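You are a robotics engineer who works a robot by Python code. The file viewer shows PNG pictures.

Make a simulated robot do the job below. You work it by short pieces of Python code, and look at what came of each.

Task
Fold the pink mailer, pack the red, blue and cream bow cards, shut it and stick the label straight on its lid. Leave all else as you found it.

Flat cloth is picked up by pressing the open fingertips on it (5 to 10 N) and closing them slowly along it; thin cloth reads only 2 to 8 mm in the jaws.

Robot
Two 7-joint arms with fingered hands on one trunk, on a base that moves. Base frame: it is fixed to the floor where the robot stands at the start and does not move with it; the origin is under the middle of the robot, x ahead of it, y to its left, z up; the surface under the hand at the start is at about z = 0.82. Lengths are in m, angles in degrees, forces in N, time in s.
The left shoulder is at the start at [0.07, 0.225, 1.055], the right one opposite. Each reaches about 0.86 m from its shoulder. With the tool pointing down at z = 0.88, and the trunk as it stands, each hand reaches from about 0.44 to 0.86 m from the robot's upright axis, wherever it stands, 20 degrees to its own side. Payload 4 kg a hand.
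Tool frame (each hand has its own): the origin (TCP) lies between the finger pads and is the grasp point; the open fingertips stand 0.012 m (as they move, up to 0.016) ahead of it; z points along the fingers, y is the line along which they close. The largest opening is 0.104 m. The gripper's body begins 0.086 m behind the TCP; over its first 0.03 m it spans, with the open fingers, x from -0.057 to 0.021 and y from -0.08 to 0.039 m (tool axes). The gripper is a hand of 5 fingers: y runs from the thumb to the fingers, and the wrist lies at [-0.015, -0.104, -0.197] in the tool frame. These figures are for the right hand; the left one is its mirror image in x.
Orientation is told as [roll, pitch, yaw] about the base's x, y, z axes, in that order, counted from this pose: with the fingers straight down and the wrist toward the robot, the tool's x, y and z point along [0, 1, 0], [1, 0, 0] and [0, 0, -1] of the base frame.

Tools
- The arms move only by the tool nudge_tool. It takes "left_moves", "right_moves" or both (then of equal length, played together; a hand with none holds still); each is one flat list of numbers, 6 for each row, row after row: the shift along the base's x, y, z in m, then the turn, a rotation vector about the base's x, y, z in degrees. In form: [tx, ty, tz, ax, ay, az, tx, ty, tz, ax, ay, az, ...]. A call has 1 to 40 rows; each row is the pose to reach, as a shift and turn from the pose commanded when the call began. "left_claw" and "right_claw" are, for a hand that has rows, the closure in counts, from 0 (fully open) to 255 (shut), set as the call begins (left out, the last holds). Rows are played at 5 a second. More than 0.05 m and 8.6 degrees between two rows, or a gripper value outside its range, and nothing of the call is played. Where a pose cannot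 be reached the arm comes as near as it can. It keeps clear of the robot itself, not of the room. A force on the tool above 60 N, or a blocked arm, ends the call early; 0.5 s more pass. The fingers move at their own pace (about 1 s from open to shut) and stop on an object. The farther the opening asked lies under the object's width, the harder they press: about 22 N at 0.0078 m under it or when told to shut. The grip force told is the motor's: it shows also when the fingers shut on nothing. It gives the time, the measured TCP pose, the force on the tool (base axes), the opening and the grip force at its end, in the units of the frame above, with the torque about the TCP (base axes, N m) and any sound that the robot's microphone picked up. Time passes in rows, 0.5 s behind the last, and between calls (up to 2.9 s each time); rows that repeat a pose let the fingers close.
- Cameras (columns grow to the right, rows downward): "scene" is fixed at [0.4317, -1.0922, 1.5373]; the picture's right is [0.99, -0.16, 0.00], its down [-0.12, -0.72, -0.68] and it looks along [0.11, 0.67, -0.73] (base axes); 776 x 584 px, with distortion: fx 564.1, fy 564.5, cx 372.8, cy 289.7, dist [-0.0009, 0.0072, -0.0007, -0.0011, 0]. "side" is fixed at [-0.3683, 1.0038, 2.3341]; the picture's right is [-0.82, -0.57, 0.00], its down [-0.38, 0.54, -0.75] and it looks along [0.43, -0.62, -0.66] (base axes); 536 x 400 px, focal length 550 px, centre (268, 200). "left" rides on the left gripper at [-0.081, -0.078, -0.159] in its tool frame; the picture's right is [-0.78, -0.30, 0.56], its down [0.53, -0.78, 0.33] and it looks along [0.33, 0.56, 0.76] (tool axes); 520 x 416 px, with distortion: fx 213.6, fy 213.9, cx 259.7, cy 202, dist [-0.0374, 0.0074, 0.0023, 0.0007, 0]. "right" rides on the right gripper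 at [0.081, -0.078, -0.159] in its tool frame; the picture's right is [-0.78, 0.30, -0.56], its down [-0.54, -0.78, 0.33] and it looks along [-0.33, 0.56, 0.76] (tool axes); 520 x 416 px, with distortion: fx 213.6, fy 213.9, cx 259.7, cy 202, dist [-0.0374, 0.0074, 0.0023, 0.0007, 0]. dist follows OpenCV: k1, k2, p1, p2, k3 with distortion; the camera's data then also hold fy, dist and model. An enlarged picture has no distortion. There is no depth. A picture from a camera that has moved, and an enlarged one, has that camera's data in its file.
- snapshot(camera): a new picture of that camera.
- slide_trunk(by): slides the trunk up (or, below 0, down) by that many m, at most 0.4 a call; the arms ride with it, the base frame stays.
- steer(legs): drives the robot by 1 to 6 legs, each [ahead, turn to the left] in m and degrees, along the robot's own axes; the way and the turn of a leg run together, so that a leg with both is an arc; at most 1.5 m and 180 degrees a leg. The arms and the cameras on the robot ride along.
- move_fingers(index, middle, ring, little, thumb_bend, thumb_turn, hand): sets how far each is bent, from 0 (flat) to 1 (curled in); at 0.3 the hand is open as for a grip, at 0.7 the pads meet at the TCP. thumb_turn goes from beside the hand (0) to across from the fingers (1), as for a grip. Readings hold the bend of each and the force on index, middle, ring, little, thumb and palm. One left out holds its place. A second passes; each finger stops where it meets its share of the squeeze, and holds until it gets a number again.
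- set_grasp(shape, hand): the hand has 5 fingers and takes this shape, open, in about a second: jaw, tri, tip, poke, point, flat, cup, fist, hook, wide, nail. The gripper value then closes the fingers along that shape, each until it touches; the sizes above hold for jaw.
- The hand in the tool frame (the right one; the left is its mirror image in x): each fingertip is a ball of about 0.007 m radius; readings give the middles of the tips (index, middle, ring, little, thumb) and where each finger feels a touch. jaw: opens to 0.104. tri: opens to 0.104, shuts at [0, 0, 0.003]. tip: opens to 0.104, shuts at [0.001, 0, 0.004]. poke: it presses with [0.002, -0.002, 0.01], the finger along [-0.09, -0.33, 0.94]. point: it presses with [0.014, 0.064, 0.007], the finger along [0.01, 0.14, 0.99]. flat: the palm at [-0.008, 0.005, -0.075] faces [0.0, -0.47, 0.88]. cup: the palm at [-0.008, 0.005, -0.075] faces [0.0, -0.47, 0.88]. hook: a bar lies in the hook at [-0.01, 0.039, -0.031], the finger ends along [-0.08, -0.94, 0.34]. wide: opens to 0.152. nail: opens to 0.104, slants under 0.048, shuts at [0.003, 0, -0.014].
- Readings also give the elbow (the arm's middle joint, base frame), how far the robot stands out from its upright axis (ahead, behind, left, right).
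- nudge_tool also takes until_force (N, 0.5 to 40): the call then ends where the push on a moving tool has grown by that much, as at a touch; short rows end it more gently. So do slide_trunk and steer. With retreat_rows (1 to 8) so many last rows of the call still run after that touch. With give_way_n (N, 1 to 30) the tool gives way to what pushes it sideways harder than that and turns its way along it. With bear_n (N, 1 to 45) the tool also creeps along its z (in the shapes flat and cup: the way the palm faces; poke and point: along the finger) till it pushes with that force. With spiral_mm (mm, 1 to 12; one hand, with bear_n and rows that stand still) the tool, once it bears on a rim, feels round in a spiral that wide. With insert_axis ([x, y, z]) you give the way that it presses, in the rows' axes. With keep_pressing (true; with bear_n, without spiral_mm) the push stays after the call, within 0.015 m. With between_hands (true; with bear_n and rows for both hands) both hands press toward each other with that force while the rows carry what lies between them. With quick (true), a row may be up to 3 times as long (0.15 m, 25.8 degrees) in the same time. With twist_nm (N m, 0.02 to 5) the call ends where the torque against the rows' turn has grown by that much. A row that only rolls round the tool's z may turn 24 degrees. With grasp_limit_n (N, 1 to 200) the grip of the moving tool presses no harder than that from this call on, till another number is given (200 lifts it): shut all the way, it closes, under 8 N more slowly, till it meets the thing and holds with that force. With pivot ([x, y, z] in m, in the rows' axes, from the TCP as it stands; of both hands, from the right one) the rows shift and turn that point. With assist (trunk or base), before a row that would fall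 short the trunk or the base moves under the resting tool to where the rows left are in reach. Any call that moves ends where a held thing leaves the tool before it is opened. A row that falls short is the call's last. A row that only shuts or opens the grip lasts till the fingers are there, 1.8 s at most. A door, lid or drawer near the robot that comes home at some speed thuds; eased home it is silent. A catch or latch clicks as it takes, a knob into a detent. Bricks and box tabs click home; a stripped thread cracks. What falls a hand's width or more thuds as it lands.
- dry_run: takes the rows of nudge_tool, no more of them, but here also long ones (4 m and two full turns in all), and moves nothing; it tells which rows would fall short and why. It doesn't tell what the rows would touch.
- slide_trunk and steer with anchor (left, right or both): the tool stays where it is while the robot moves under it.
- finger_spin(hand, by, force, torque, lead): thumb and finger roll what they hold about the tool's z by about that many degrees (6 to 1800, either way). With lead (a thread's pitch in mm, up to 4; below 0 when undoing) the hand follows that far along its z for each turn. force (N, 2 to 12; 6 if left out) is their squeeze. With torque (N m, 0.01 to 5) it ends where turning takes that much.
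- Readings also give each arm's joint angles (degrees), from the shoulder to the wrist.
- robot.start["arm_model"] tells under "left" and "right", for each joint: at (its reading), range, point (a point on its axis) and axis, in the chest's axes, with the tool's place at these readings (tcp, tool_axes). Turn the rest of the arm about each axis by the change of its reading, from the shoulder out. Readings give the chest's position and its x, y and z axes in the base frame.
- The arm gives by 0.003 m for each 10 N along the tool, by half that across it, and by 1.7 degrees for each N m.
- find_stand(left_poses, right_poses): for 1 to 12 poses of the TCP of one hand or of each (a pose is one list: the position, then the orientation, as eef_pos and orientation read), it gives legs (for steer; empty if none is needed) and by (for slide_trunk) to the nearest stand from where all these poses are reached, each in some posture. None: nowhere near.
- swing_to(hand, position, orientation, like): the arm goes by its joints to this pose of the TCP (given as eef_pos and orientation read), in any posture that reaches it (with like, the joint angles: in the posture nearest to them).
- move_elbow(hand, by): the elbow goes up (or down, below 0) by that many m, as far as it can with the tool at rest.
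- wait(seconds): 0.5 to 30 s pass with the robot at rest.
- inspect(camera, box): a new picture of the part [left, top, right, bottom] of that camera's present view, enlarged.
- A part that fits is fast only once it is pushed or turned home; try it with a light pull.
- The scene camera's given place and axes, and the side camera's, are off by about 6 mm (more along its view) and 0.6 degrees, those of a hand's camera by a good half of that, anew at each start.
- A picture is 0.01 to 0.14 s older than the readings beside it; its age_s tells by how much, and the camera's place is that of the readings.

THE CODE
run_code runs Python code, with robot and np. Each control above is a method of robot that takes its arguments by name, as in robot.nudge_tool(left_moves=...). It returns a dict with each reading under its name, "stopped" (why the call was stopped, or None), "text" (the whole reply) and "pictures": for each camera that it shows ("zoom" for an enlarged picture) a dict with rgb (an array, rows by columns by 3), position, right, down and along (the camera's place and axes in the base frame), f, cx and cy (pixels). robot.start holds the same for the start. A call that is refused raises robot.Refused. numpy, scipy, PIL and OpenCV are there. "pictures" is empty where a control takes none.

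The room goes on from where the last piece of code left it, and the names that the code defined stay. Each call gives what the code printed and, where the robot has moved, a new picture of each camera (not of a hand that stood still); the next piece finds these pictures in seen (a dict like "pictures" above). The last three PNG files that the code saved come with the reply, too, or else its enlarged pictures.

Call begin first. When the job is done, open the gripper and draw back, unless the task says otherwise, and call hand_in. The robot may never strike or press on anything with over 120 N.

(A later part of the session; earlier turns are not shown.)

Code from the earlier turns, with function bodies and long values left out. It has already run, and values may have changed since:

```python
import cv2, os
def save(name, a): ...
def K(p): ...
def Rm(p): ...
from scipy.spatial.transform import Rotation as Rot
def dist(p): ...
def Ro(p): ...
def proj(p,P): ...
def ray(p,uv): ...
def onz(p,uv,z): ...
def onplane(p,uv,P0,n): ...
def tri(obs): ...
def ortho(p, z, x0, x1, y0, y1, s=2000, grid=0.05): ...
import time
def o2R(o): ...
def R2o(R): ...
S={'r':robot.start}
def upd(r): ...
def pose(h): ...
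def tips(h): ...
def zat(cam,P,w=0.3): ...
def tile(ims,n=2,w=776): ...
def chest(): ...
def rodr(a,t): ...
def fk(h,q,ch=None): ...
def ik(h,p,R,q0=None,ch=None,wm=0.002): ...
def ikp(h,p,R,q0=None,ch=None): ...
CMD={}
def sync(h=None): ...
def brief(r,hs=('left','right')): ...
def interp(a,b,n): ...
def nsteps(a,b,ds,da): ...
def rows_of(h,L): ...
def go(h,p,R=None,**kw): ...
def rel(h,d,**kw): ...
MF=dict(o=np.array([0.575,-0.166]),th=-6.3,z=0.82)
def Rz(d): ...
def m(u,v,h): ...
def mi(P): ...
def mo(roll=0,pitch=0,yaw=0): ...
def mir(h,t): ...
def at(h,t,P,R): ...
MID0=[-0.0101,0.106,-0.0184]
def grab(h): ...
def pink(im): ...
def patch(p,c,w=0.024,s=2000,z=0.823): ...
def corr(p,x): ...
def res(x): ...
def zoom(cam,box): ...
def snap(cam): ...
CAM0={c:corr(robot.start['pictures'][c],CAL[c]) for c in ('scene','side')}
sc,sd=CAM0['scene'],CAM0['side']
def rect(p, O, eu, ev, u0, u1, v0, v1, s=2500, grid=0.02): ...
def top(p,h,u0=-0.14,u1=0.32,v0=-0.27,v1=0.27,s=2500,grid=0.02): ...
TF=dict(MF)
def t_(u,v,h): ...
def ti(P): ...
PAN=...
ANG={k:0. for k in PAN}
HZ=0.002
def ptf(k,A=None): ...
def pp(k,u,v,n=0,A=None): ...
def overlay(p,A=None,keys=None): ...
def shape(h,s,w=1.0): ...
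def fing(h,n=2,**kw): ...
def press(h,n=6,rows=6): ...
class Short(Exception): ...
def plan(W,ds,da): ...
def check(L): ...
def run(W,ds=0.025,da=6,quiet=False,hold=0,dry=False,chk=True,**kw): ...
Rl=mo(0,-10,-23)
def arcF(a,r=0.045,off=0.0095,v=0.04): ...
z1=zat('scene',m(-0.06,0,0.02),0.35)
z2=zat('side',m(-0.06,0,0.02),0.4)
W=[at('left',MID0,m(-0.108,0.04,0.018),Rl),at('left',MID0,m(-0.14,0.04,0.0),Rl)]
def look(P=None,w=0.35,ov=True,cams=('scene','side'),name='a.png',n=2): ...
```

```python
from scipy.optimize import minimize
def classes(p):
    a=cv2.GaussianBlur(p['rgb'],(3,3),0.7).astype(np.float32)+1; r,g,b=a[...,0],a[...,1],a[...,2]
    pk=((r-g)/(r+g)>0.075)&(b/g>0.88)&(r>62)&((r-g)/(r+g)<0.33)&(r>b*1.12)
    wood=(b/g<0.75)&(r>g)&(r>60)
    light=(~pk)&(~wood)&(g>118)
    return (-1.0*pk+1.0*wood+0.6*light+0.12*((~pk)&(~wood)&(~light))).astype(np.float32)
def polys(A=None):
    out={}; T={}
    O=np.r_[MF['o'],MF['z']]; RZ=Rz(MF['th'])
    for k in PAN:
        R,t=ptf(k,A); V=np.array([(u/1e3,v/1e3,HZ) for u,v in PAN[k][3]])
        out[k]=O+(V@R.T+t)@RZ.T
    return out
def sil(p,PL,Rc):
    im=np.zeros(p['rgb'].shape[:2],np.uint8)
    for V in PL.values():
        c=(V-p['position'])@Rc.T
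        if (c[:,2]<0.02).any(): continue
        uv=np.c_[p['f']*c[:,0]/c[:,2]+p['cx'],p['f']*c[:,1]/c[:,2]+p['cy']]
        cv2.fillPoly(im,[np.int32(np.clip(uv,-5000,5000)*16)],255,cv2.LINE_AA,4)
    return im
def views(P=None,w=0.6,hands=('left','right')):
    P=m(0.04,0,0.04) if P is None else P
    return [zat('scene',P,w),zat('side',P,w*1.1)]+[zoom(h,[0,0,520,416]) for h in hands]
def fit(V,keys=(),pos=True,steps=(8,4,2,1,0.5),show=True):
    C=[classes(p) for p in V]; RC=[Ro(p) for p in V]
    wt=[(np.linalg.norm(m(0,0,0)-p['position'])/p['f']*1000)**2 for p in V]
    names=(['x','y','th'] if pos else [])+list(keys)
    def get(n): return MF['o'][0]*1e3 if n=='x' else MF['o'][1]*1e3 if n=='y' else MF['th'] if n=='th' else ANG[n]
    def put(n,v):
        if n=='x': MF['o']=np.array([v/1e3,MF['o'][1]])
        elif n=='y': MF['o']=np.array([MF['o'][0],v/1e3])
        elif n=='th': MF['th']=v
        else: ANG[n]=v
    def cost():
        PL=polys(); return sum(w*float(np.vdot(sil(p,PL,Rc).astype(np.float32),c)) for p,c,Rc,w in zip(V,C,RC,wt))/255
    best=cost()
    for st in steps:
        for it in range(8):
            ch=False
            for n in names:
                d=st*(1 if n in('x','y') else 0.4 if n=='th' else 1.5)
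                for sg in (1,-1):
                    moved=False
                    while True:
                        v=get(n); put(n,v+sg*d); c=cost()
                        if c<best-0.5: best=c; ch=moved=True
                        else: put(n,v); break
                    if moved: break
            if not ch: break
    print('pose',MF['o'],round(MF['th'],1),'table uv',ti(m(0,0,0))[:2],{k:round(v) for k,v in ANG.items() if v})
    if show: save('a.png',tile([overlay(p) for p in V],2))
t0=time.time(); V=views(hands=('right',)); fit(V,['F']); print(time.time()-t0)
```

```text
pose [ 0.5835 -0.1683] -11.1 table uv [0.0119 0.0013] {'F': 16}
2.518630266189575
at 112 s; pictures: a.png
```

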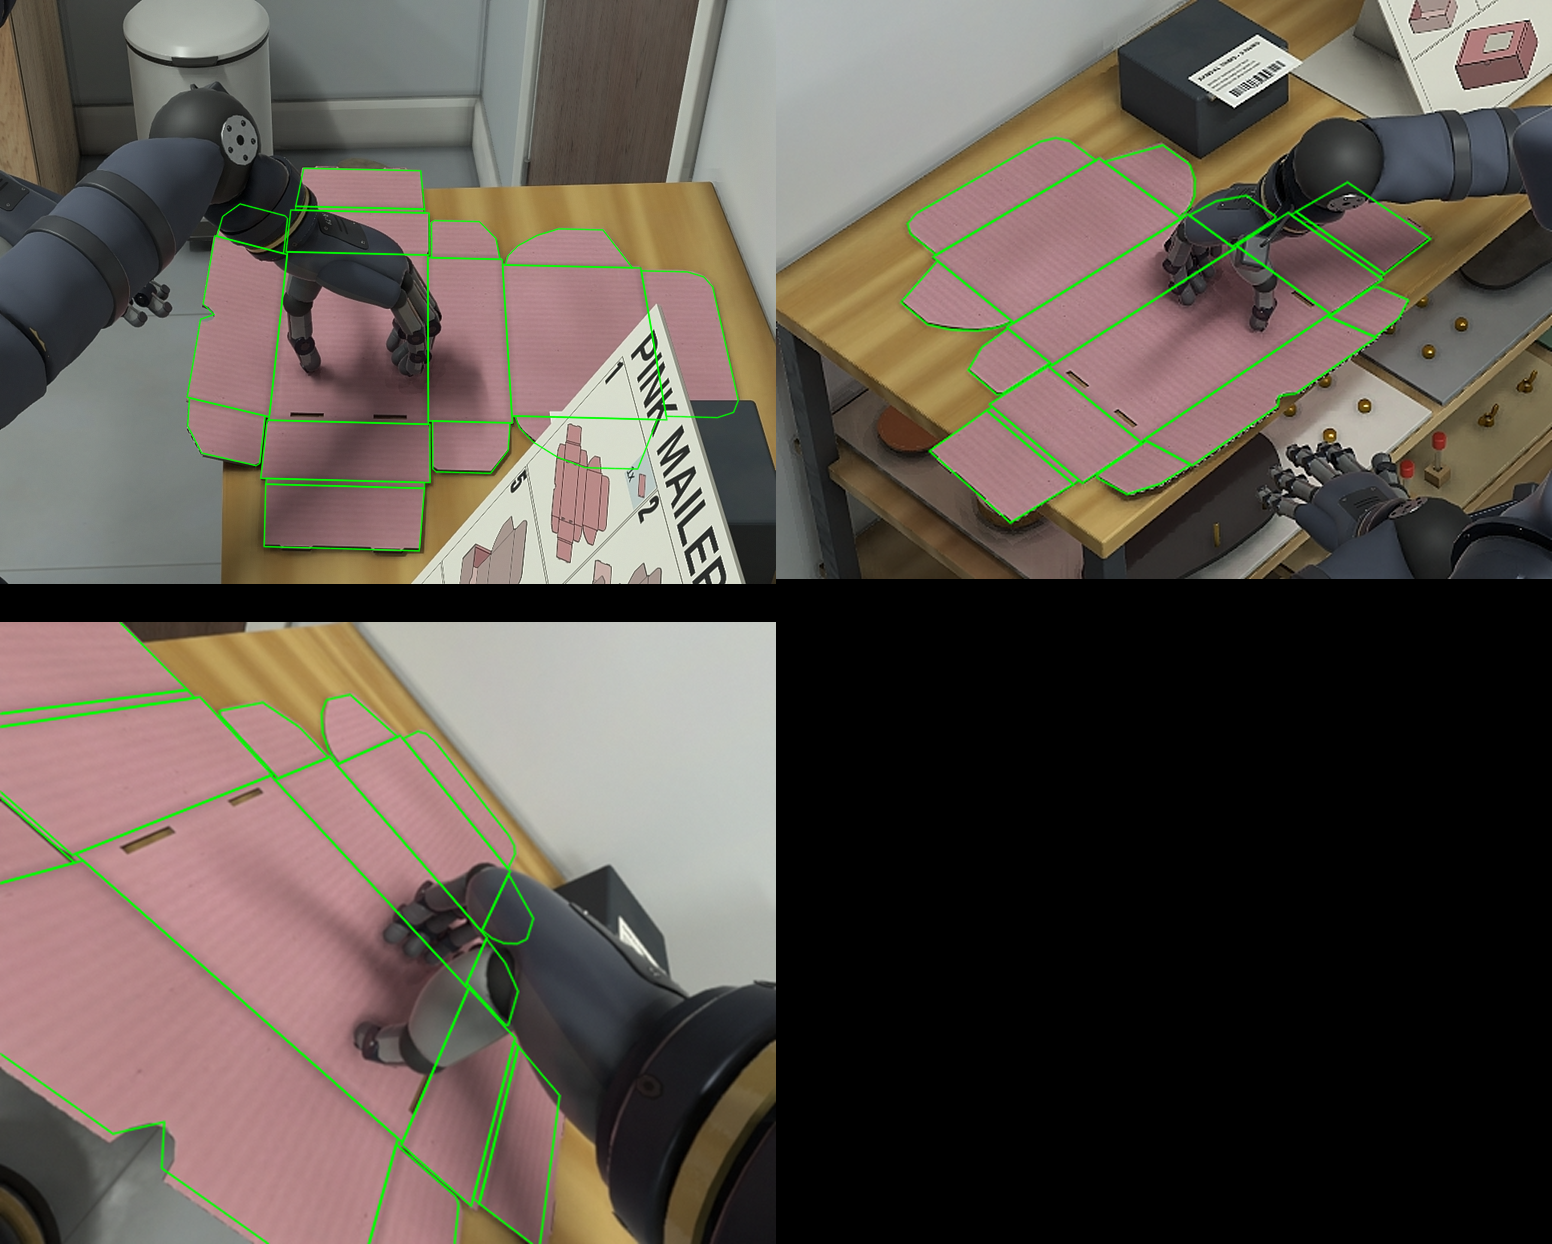

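```python
rel('right',[0,0,0.03],quiet=True)
go('right',[0.47,-0.36,0.93],o2R([0,0,0]),quiet=True)
P=np.array([0.45,0.12,1.0])
d=P+[0,0,0.06]-sc['position']; roll=np.degrees(np.arctan2(d[2],d[1])); print(roll)
run({'left':[(CMD['left'][0]+[0,0.03,0.08],None),(P,o2R([roll,0,0]))]})
def prof(h='left'):
    p,R=pose(h); z=zat('scene',p+R@[0,0,-0.08],0.42)
    return rect(z,p,-R[:,2],-R[:,1],-0.025,0.20,-0.125,0.13,s=2300,grid=0.02)
ims=[]
def claw(h,c,n=7,**kw):
    r=upd(robot.nudge_tool(**{h+'_moves':[0.]*6*n,h+'_claw':c},**kw)); return r
shape('left','jaw'); ims.append(prof())
claw('left',255,grasp_limit_n=200); ims.append(prof())
shape('left','tip'); claw('left',255); ims.append(prof())
shape('left','point'); ims.append(prof())
shape('left','poke'); ims.append(prof())
r=fing('left',3,index=0,middle=0,ring=0,little=0,thumb_bend=1,thumb_turn=1); ims.append(prof()); print(r['left_fingertips'])
save('a.png',tile(ims,3,586))
```

```text
-21.505961961408353
  left [0.4503 0.1191 0.9993] [-21.6, -0.2, 0.0] F [-0.9, -0.5, -0.2] ff [0.0, 0.0, 0.1, 0.1, 0.1, 0.0] op 0.0959 q [65, 55, -56, 136, 58, -81, 81]
[[-0.0084, 0.0711, -0.003], [0.0115, 0.0724, -0.0061], [0.03, 0.0609, -0.0084], [0.0469, 0.0464, -0.0221], [-0.0316, 0.0367, -0.0403]]
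at 143 s; pictures: scene, right, left, side, a.png
```

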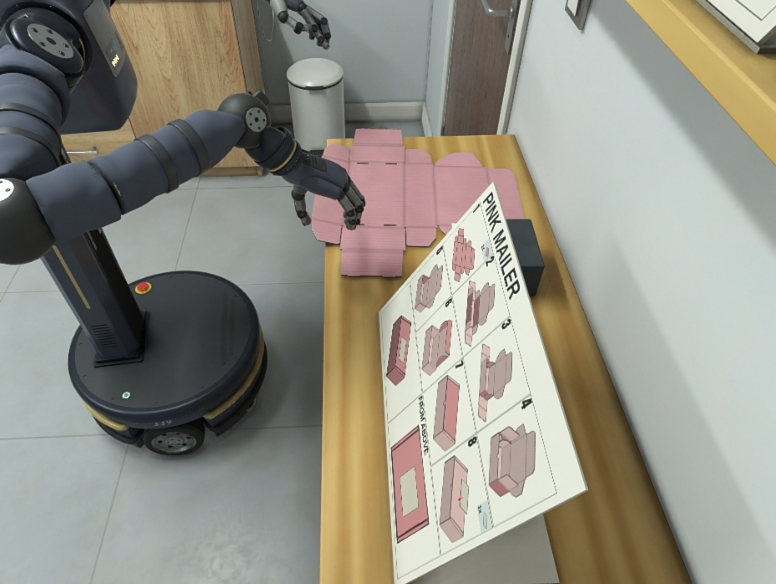

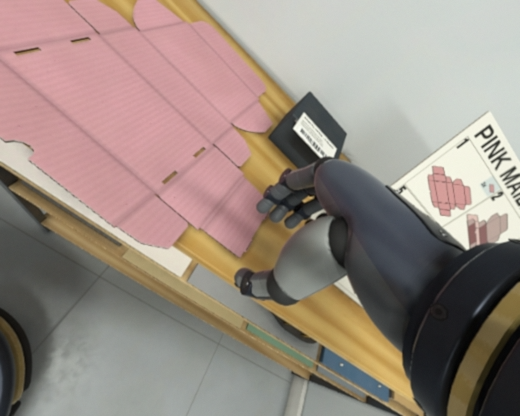

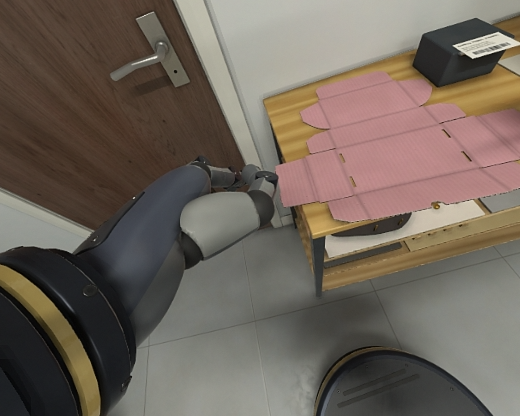

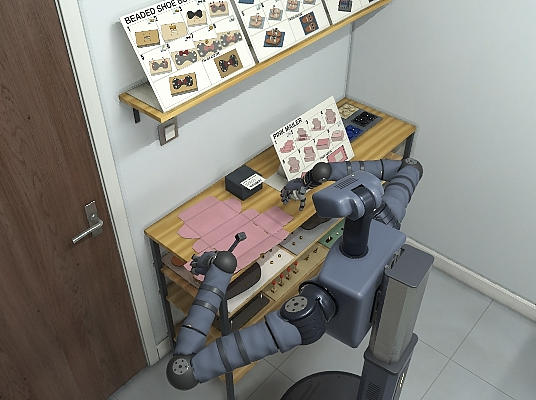

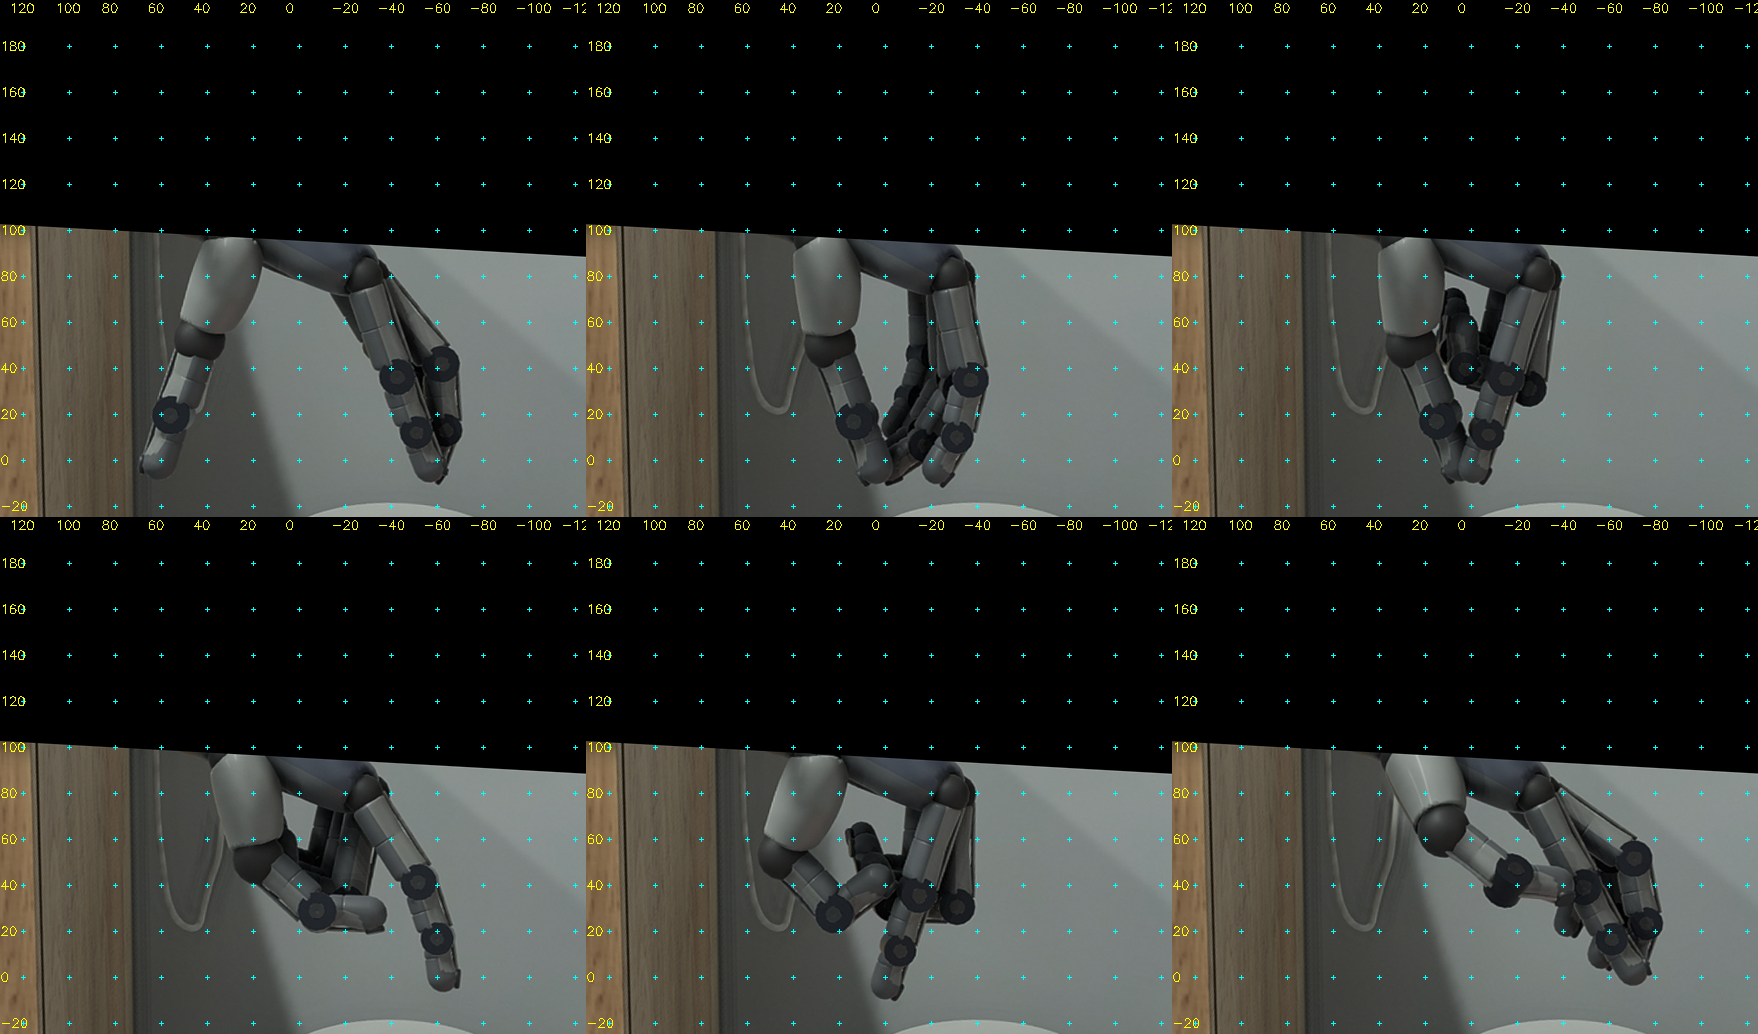

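```python
from scipy.optimize import brentq
MCP=np.array([[0.012,0.030,-0.081],[-0.010,0.033,-0.083],[-0.030,0.030,-0.081],[-0.048,0.021,-0.088],[0.008,-0.024,-0.100]])
LEN=[(0.046,0.026,0.016),(0.051,0.030,0.017),(0.048,0.028,0.016),(0.039,0.021,0.016),(0.051,0.033,0.021)]
def chain(b,t,L,side):
    d=np.linalg.norm(t-b); e=(t-b)/d
    def pts(a):
        an=np.cumsum([0,a,0.75*a]); return np.cumsum([[l*np.cos(x),l*np.sin(x)] for l,x in zip(L,an)],0)
    a=0 if d>=sum(L) else brentq(lambda a:np.linalg.norm(pts(a)[-1])-d,0,2.4) if np.linalg.norm(pts(2.4)[-1])<d else 2.4
    Q=pts(a); ph=np.arctan2(*Q[-1][::-1]); c,s_=np.cos(-ph),np.sin(-ph); Q=Q@np.array([[c,s_],[-s_,c]])
    n=np.cross([1,0,0],e)*side; n/=np.linalg.norm(n)
    return [b]+[b+q[0]*e+q[1]*n for q in Q[:2]]+[t]
FN=['ind','mid','ring','lit','thumb']
def spheres(h,ft=None):
    ft=np.array([mir(h,t) for t in S['r'][h+'_fingertips']]) if ft is None else np.array(ft)
    out=[]
    def cap(a,b,r0,r1,nm):
        n=max(2,int(np.linalg.norm(np.array(a)-b)/0.005)+1)
        for k in np.linspace(0,1,n): out.append((*(np.array(a)*(1-k)+np.array(b)*k),r0*(1-k)+r1*k,nm))
    for i in range(5):
        J=chain(MCP[i],ft[i],LEN[i],1 if i<4 else -1)
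        rr=(0.009,0.0085,0.008,0.0075) if i<4 else (0.015,0.0115,0.009,0.008)
        for k in range(3): cap(J[k],J[k+1],rr[k],rr[k+1],FN[i]+str(k))
    for i in range(4): cap(MCP[i]+[0,-0.006,-0.005],[-0.015+(MCP[i][0]+0.018)*0.6,-0.04,-0.125],0.012,0.02,'palm')
    cap([-0.015,-0.058,-0.14],[-0.015,-0.104,-0.197],0.04,0.047,'wrist')
    cap([0.085,-0.083,-0.168],[0.04,-0.09,-0.18],0.02,0.008,'cam')
    C=np.array([o[:3] for o in out]); 
    if h=='left': C[:,0]*=-1
    return C,np.array([o[3] for o in out]),[o[4] for o in out]
def dpanel(X,k,A=None):
    R,t=ptf(k,A); Y=(mi(X)-t)@R; V=np.array(PAN[k][3])/1e3; P2=Y[:,:2]
    a=V; b=np.roll(V,-1,0); ab=b-a
    tt=np.clip(((P2[:,None]-a)*ab).sum(-1)/(ab*ab).sum(-1),0,1)
    de=np.linalg.norm(P2[:,None]-a-tt[...,None]*ab,axis=-1).min(1)
    cr=((a[:,1]>P2[:,None,1])!=(b[:,1]>P2[:,None,1]))&(P2[:,None,0]<ab[:,0]*(P2[:,None,1]-a[:,1])/(ab[:,1]+1e-12)+a[:,0])
    de[cr.sum(1)%2==1]=0
    return np.hypot(de,Y[:,2]-HZ)-0.0015
def dbox(Y,lo,hi): return np.linalg.norm(np.maximum(np.maximum(np.array(lo)-Y,Y-np.array(hi)),0),axis=1)
def clear(h,pr,A=None,ft=None,thr=0.006,sp=None):
    C,r,N=sp or spheres(h,ft); X=pr[0]+C@pr[1].T; out={}
    D={k:dpanel(X,k,A)-r for k in PAN}; Y=ti(X)
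    D['TABLE']=dbox(Y,[-0.090,-1.15,-0.03],[0.36,0.207,0.001])-r
    D['DISP']=dbox(Y,[0.135,-0.30,0],[0.30,-0.176,0.085])-r
    D['WALL']=0.345-Y[:,0]-r
    D['BOARD']=dbox(Y,[0.0,-0.76,0],[0.20,-0.315,0.27])-r
    for k,d in D.items():
        i=d.argmin()
        if d[i]<thr: out[k]=(N[i],round(float(d[i])*1000,1))
    return out
shape('left','flat'); r=fing('left',2,thumb_bend=1,thumb_turn=1); print(r['left_fingertips'],r['left_bend'])
go('left',[0.42,0.22,0.98],o2R([0,-10,-30]),quiet=True)
# right hand: spread fingertips on the base
run({'right':[(m(0,0,0.08),mo(0,0,0)),(m(0,0,0.025),mo(0,0,0))]},right_claw=40,hold=3)
rel('right',[0,0,-0.02],ds=0.003,until_force=2.5); press('right',7); print(mi(tips('right')))
```

```text
[[-0.0111, 0.0932, -0.0208], [0.0112, 0.1065, -0.0183], [0.033, 0.0977, -0.0245], [0.0544, 0.0762, -0.0362], [-0.0409, 0.0417, -0.0474]] [0.01, 0.0, 0.0, 0.0, 1.0, 0.05]
  right [ 0.5828 -0.1675  0.8457] [-0.1, 0.2, -11.1] F [-0.08, 0.11, -0.53] ff [0.0, 0.0, 0.1, 0.0, 0.1, 0.1] op 0.0866 q [53, 37, -61, 104, 29, -86, 66]
STOPPED: stopped in row 6 (right hand): the force on the tool changed by as much as was asked; the commanded pose now lies on the row's line, as far along as the tool got
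  right [ 0.5833 -0.1677  0.8352] [-0.1, 0.1, -11.2] F [0.2, 0.2, 0.6] ff [0.1, 0.9, 0.0, 0.1, 0.0, 0.1] op 0.0865 q [52, 37, -61, 103, 28, -85, 66]
  right [ 0.5836 -0.1679  0.8341] [-0.1, -0.6, -11.3] F [-0.81, -0.34, 5.13] ff [0.1, 6.7, 0.0, 0.0, 0.2, 0.0] op 0.0865 q [52, 36, -61, 103, 27, -84, 66]
[[ 0.0513  0.0063  0.0102]
 [ 0.051  -0.0099  0.0109]
 [ 0.0522 -0.0262  0.0154]
 [ 0.0489 -0.0414  0.0298]
 [-0.0511  0.0009  0.0111]]
at 156 s; pictures: scene, right, left, side
```

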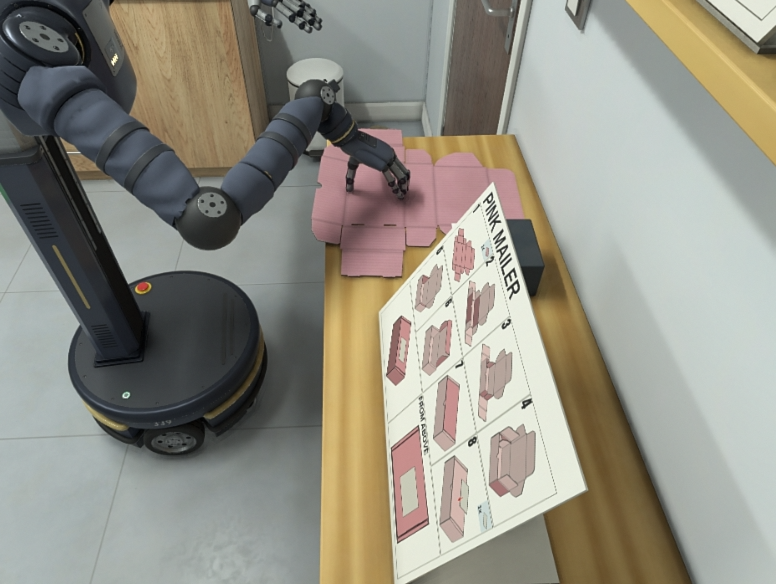

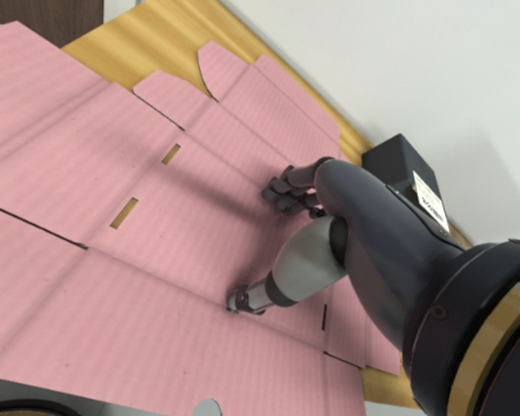

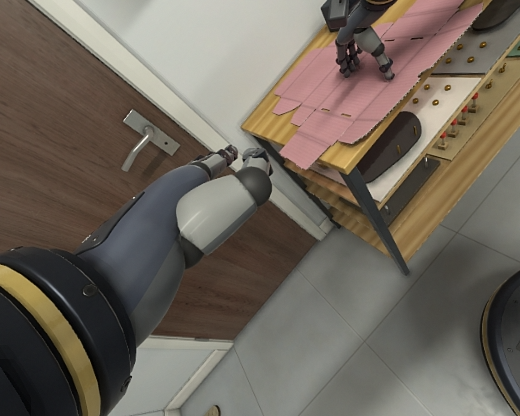

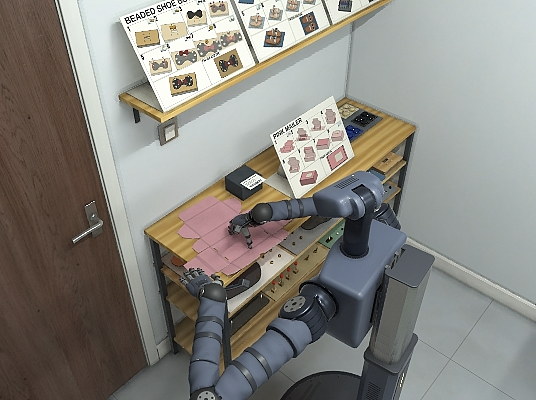

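```python
def tilt(h,deg,axis=0):
    p,R=CMD[h]; return (p,rodr(R[:,axis],np.radians(deg))@R)
run({'right':[tilt('right',-0.8)]},bear_n=9,keep_pressing=True,hold=5)
def slide(h,u0,v0,phi,n=9):
    p,R=CMD[h]; c0=m(0,0,0); c1=t_(u0,v0,0); dth=TF['th']+phi-MF['th']; W=[]
    for k in np.linspace(0,1,7)[1:]:
        Rk=Rz(dth*k); W.append((c0+(c1-c0)*k+Rk@(p-c0),Rk@R))
    r=run({h:W},ds=0.01,da=3,bear_n=n,keep_pressing=True,hold=2)
    MF['o']=c1[:2]; MF['th']+=dth
slide('right',0.012,0.055,-4.8)
slide('right',0.012,0.055,40)
V=views(); fit(V,['F'])
```

```text
right [ 0.5837 -0.1679  0.8337] [0.0, -1.3, -11.5] F [-0.88, -0.62, 8.7] ff [0.1, 6.4, 0.1, 0.0, 1.7, 0.0] op 0.0864 q [51, 37, -61, 103, 26, -84, 67]
  right [ 0.5906 -0.1164  0.8345] [-0.2, -1.1, -11.2] F [0.23, -3.28, 8.57] ff [0.0, 4.5, 0.0, 0.1, 5.7, 0.0] op 0.0869 q [53, 28, -63, 99, 23, -88, 68]
  right [ 0.5913 -0.1119  0.8343] [-0.1, -1.0, 33.3] F [-0.5, 0.66, 9.44] ff [0.1, 3.7, 0.0, 0.1, 5.5, 0.0] op 0.0874 q [56, 38, -64, 96, 51, -60, 20]
pose [ 0.587 -0.143] -13.3 table uv [0.0126 0.0269] {'F': 15}
at 164 s; pictures: scene, right, side, a.png
```

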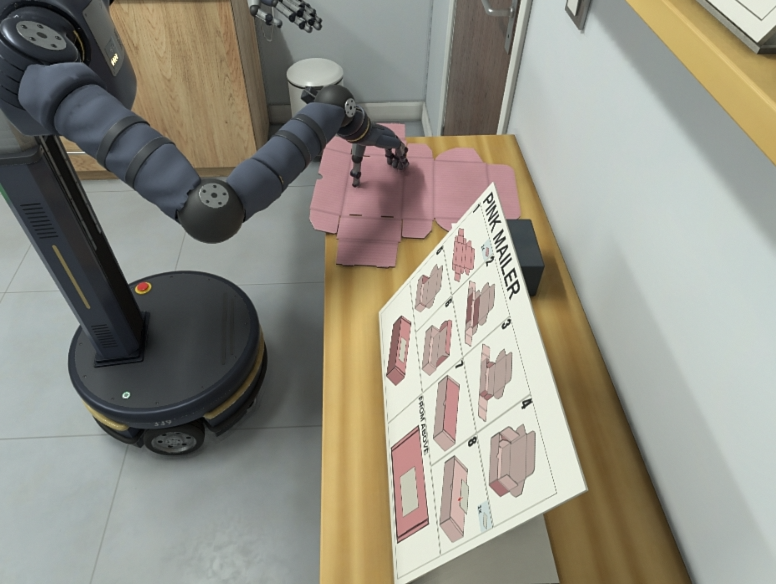

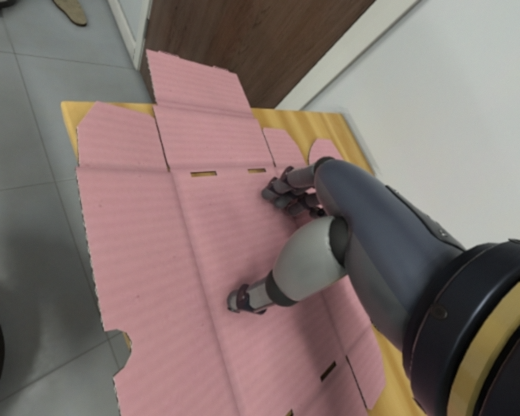

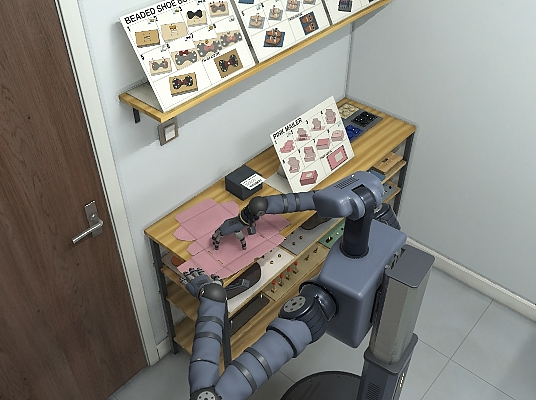

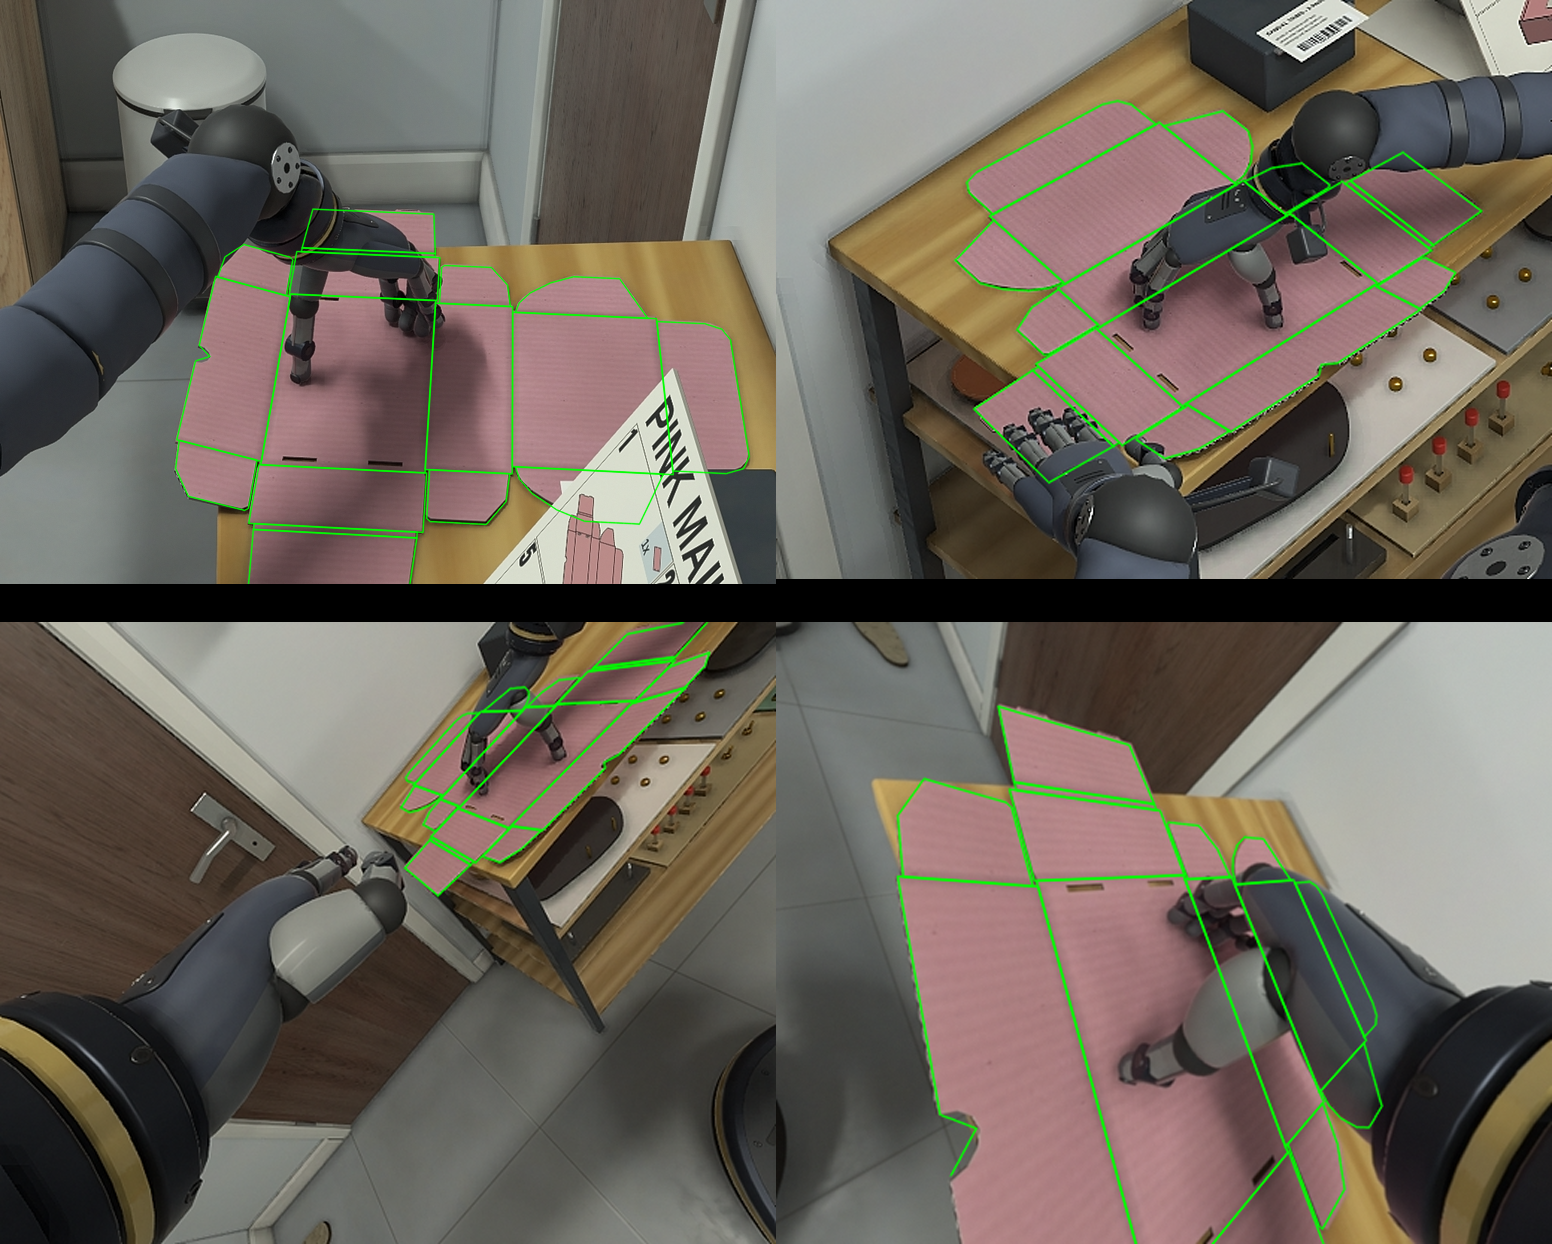

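```python
rel('right',[0,0,0.04],quiet=True)
shape('right','wide'); print(S['r']['right_fingertips'])
go('right',m(0.05,0.01,0.04),mo(0,0,0),quiet=True)
print(mi(tips('right')))
```

```text
off right 0.0056 0.5
[[0.0057, 0.0831, -0.014], [-0.0114, 0.0829, -0.0126], [-0.0277, 0.0827, -0.0175], [-0.0445, 0.0751, -0.0358], [-0.0005, -0.0824, -0.0154]]
[[ 0.1321  0.0144  0.0544]
 [ 0.1318 -0.0027  0.053 ]
 [ 0.1316 -0.018   0.058 ]
 [ 0.1239 -0.0357  0.0763]
 [-0.0334  0.0085  0.0552]]
at 169 s; pictures: scene, right, side
```

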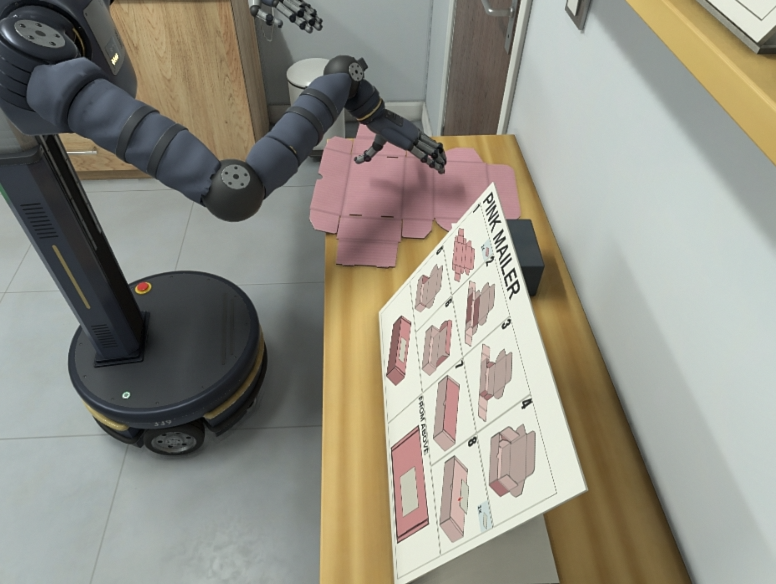

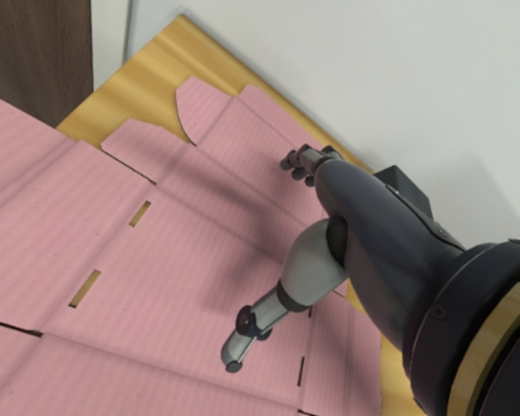

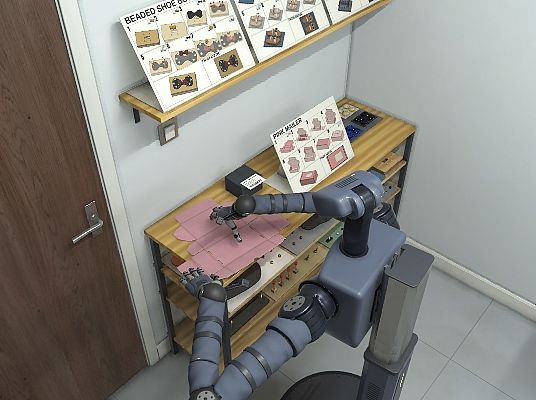

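```python
go('right',m(0.05,0.01,0.008),mo(0,-0.8,0),quiet=True)
rel('right',[0,0,-0.02],ds=0.003,until_force=2.5); press('right',7); print(mi(tips('right')))
slide('right',0.012,0.055,15,n=7)
V=views(); fit(V,['F'])
```

```text
STOPPED: stopped in row 6 (right hand): the force on the tool changed by as much as was asked; the commanded pose now lies on the row's line, as far along as the tool got
  right [ 0.6382 -0.1444  0.816 ] [-0.1, -0.6, -13.3] F [0.2, -0.4, 1.1] ff [0.0, 0.3, 0.1, 0.1, 0.8, 0.0] op 0.1512 q [54, 28, -62, 87, 25, -80, 65]
  right [ 0.6383 -0.1443  0.8155] [0.0, -1.2, -13.4] F [-0.27, -0.36, 5.48] ff [0.0, 3.8, 0.0, 0.0, 3.6, 0.0] op 0.151 q [54, 28, -62, 88, 24, -80, 65]
[[ 0.133   0.0161  0.0112]
 [ 0.1328 -0.001   0.0098]
 [ 0.1325 -0.0163  0.0147]
 [ 0.1269 -0.035   0.034 ]
 [-0.0339  0.0107  0.0097]]
  right [ 0.6387 -0.1005  0.8147] [-0.1, -1.1, 8.5] F [0.22, -2.15, 7.18] ff [0.0, 2.4, 0.0, 0.1, 4.6, 0.1] op 0.1511 q [56, 27, -64, 86, 32, -68, 46]
pose [ 0.5865 -0.1375] -13.5 table uv [0.0115 0.0323] {'F': 14}
at 176 s; pictures: scene, right, side, a.png
```

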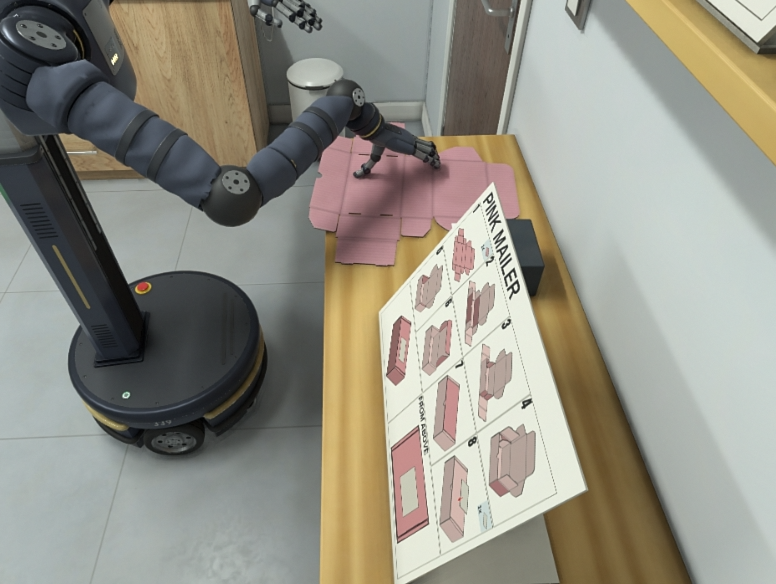

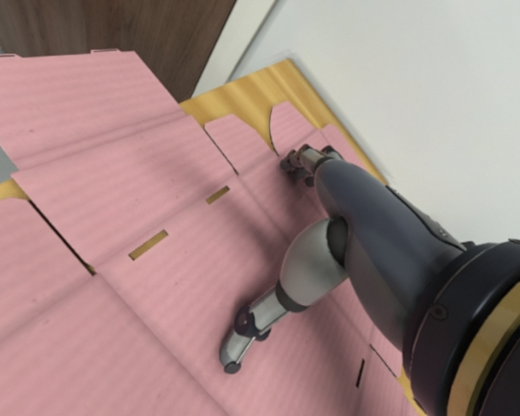

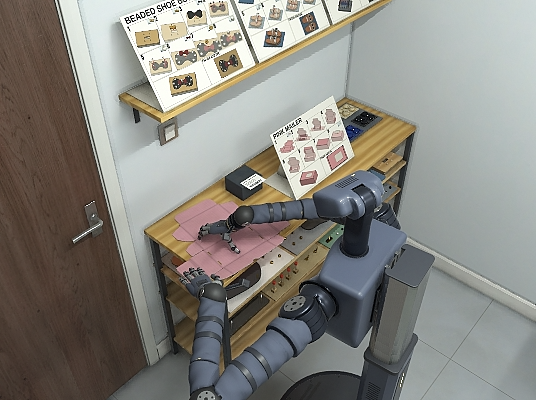

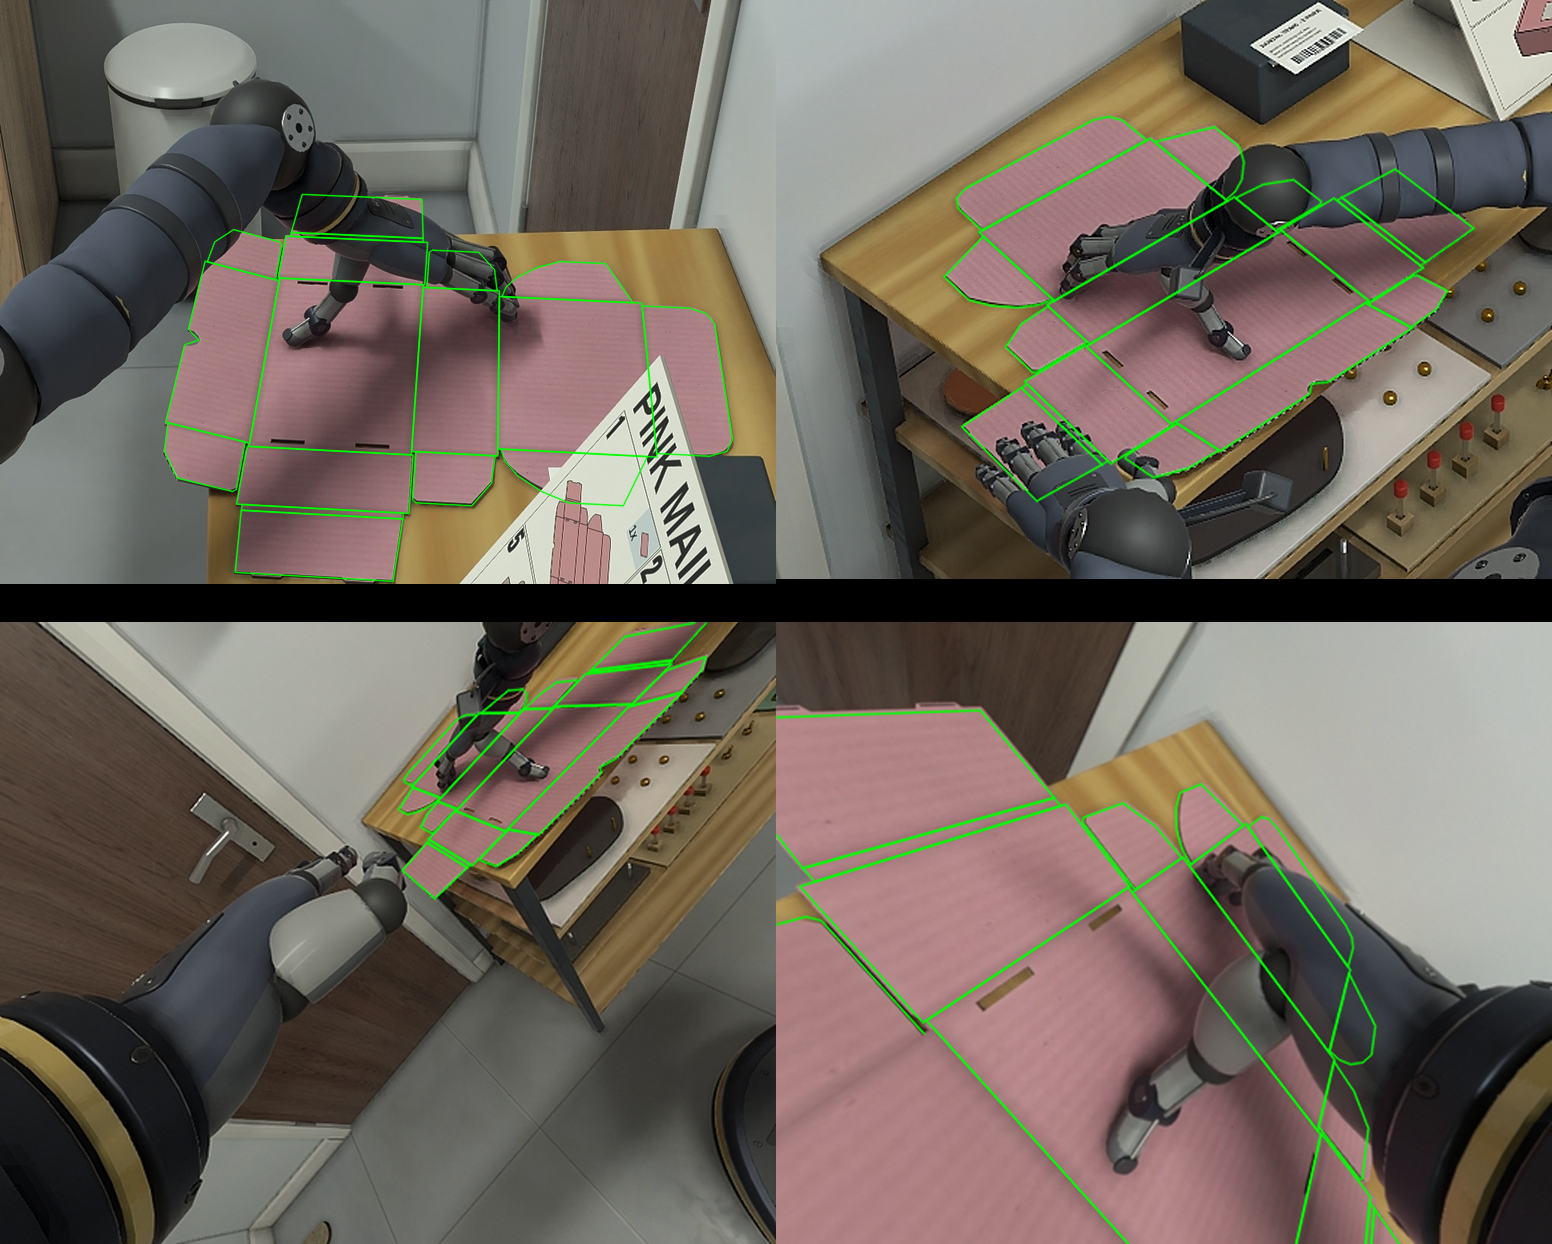

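```python
rel('right',[0,0,0.05],quiet=True)
shape('right','jaw')
go('right',m(0.018,0.005,0.03),mo(0,-0.8,10),right_claw=135,hold=5,quiet=True)
rel('right',[0,0,-0.025],ds=0.003,until_force=2.5,quiet=True); press('right',18,8); print(mi(tips('right')))
ANG['F']=14
Rl=mo(0,-18,-22)
def arcF(a,r=0.047,off=0.009,v=0.035):
    a=np.radians(a); return m(-0.0593-r*np.cos(a)-off*np.sin(a),v,0.002+r*np.sin(a)-off*np.cos(a))
W=[at('left',MID0,m(-0.14,0.14,0.10),Rl),at('left',MID0,m(-0.14,0.06,0.02),Rl),at('left',MID0,m(-0.135,0.035,0.0),Rl),at('left',MID0,m(-0.119,0.035,0.0),Rl)]
for w in W: print(clear('left',w))
run({'left':W},dry=True)
for a in (25,40,60,90,115):
    A=dict(ANG,F=a); print(a,clear('left',at('left',MID0,arcF(a),Rl),A),clear('right',pose('right'),A))
```

```text
off right 0.0046 0.2
STOPPED: stopped in row 8 (right hand): the force on the tool changed by as much as was asked; the commanded pose now lies on the row's line, as far along as the tool got
  right [ 0.6061 -0.1368  0.8359] [0.0, -0.6, -3.5] F [0.4, 0.4, 0.4] ff [0.0, 0.0, 0.1, 0.0, 0.5, 0.0] op 0.049 q [54, 33, -62, 98, 29, -79, 59]
  right [ 0.6066 -0.136   0.8344] [0.5, -0.4, -3.2] F [-0.79, -0.99, 15.21] ff [0.0, 1.3, 0.1, 0.0, 16.2, 0.1] op 0.0497 q [54, 32, -62, 97, 29, -79, 58]
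[[ 0.0489  0.0184  0.0099]
 [ 0.0526  0.0019  0.0106]
 [ 0.0557 -0.0144  0.0145]
 [ 0.0601 -0.0296  0.0264]
 [-0.0126 -0.0007  0.0114]]
{}
{}
{}
{'F': ('ring2', -1.0), 'TABLE': ('ring2', 2.3)}
dry: ['left hand would fall short: row 4, 5 (row 4: joint 4 at its end (1 is at the shoulder); short by 0.024 m and 1.0 degrees; another posture of the arm reaches the last pose; with assist the robot looks for a place from which the rows are in reach)'] 16
25 {'F': ('ring1', -8.8), 'TABLE': ('mid2', 5.3)} {'base': ('ind2', -1.1), 'B': ('mid2', 1.9), 'TABLE': ('ind2', 1.4)}
40 {'F': ('ring1', -5.1)} {'base': ('ind2', -1.1), 'B': ('mid2', 1.9), 'TABLE': ('ind2', 1.4)}
60 {'F': ('ring2', -1.2)} {'base': ('ind2', -1.1), 'B': ('mid2', 1.9), 'TABLE': ('ind2', 1.4)}
90 {'F': ('mid2', -0.9)} {'base': ('ind2', -1.1), 'B': ('mid2', 1.9), 'TABLE': ('ind2', 1.4)}
115 {'F': ('mid2', -0.8)} {'base': ('ind2', -1.1), 'F': ('thumb1', 5.0), 'B': ('mid2', 1.9), 'TABLE': ('ind2', 1.4)}
at 185 s; pictures: scene, right, side
```

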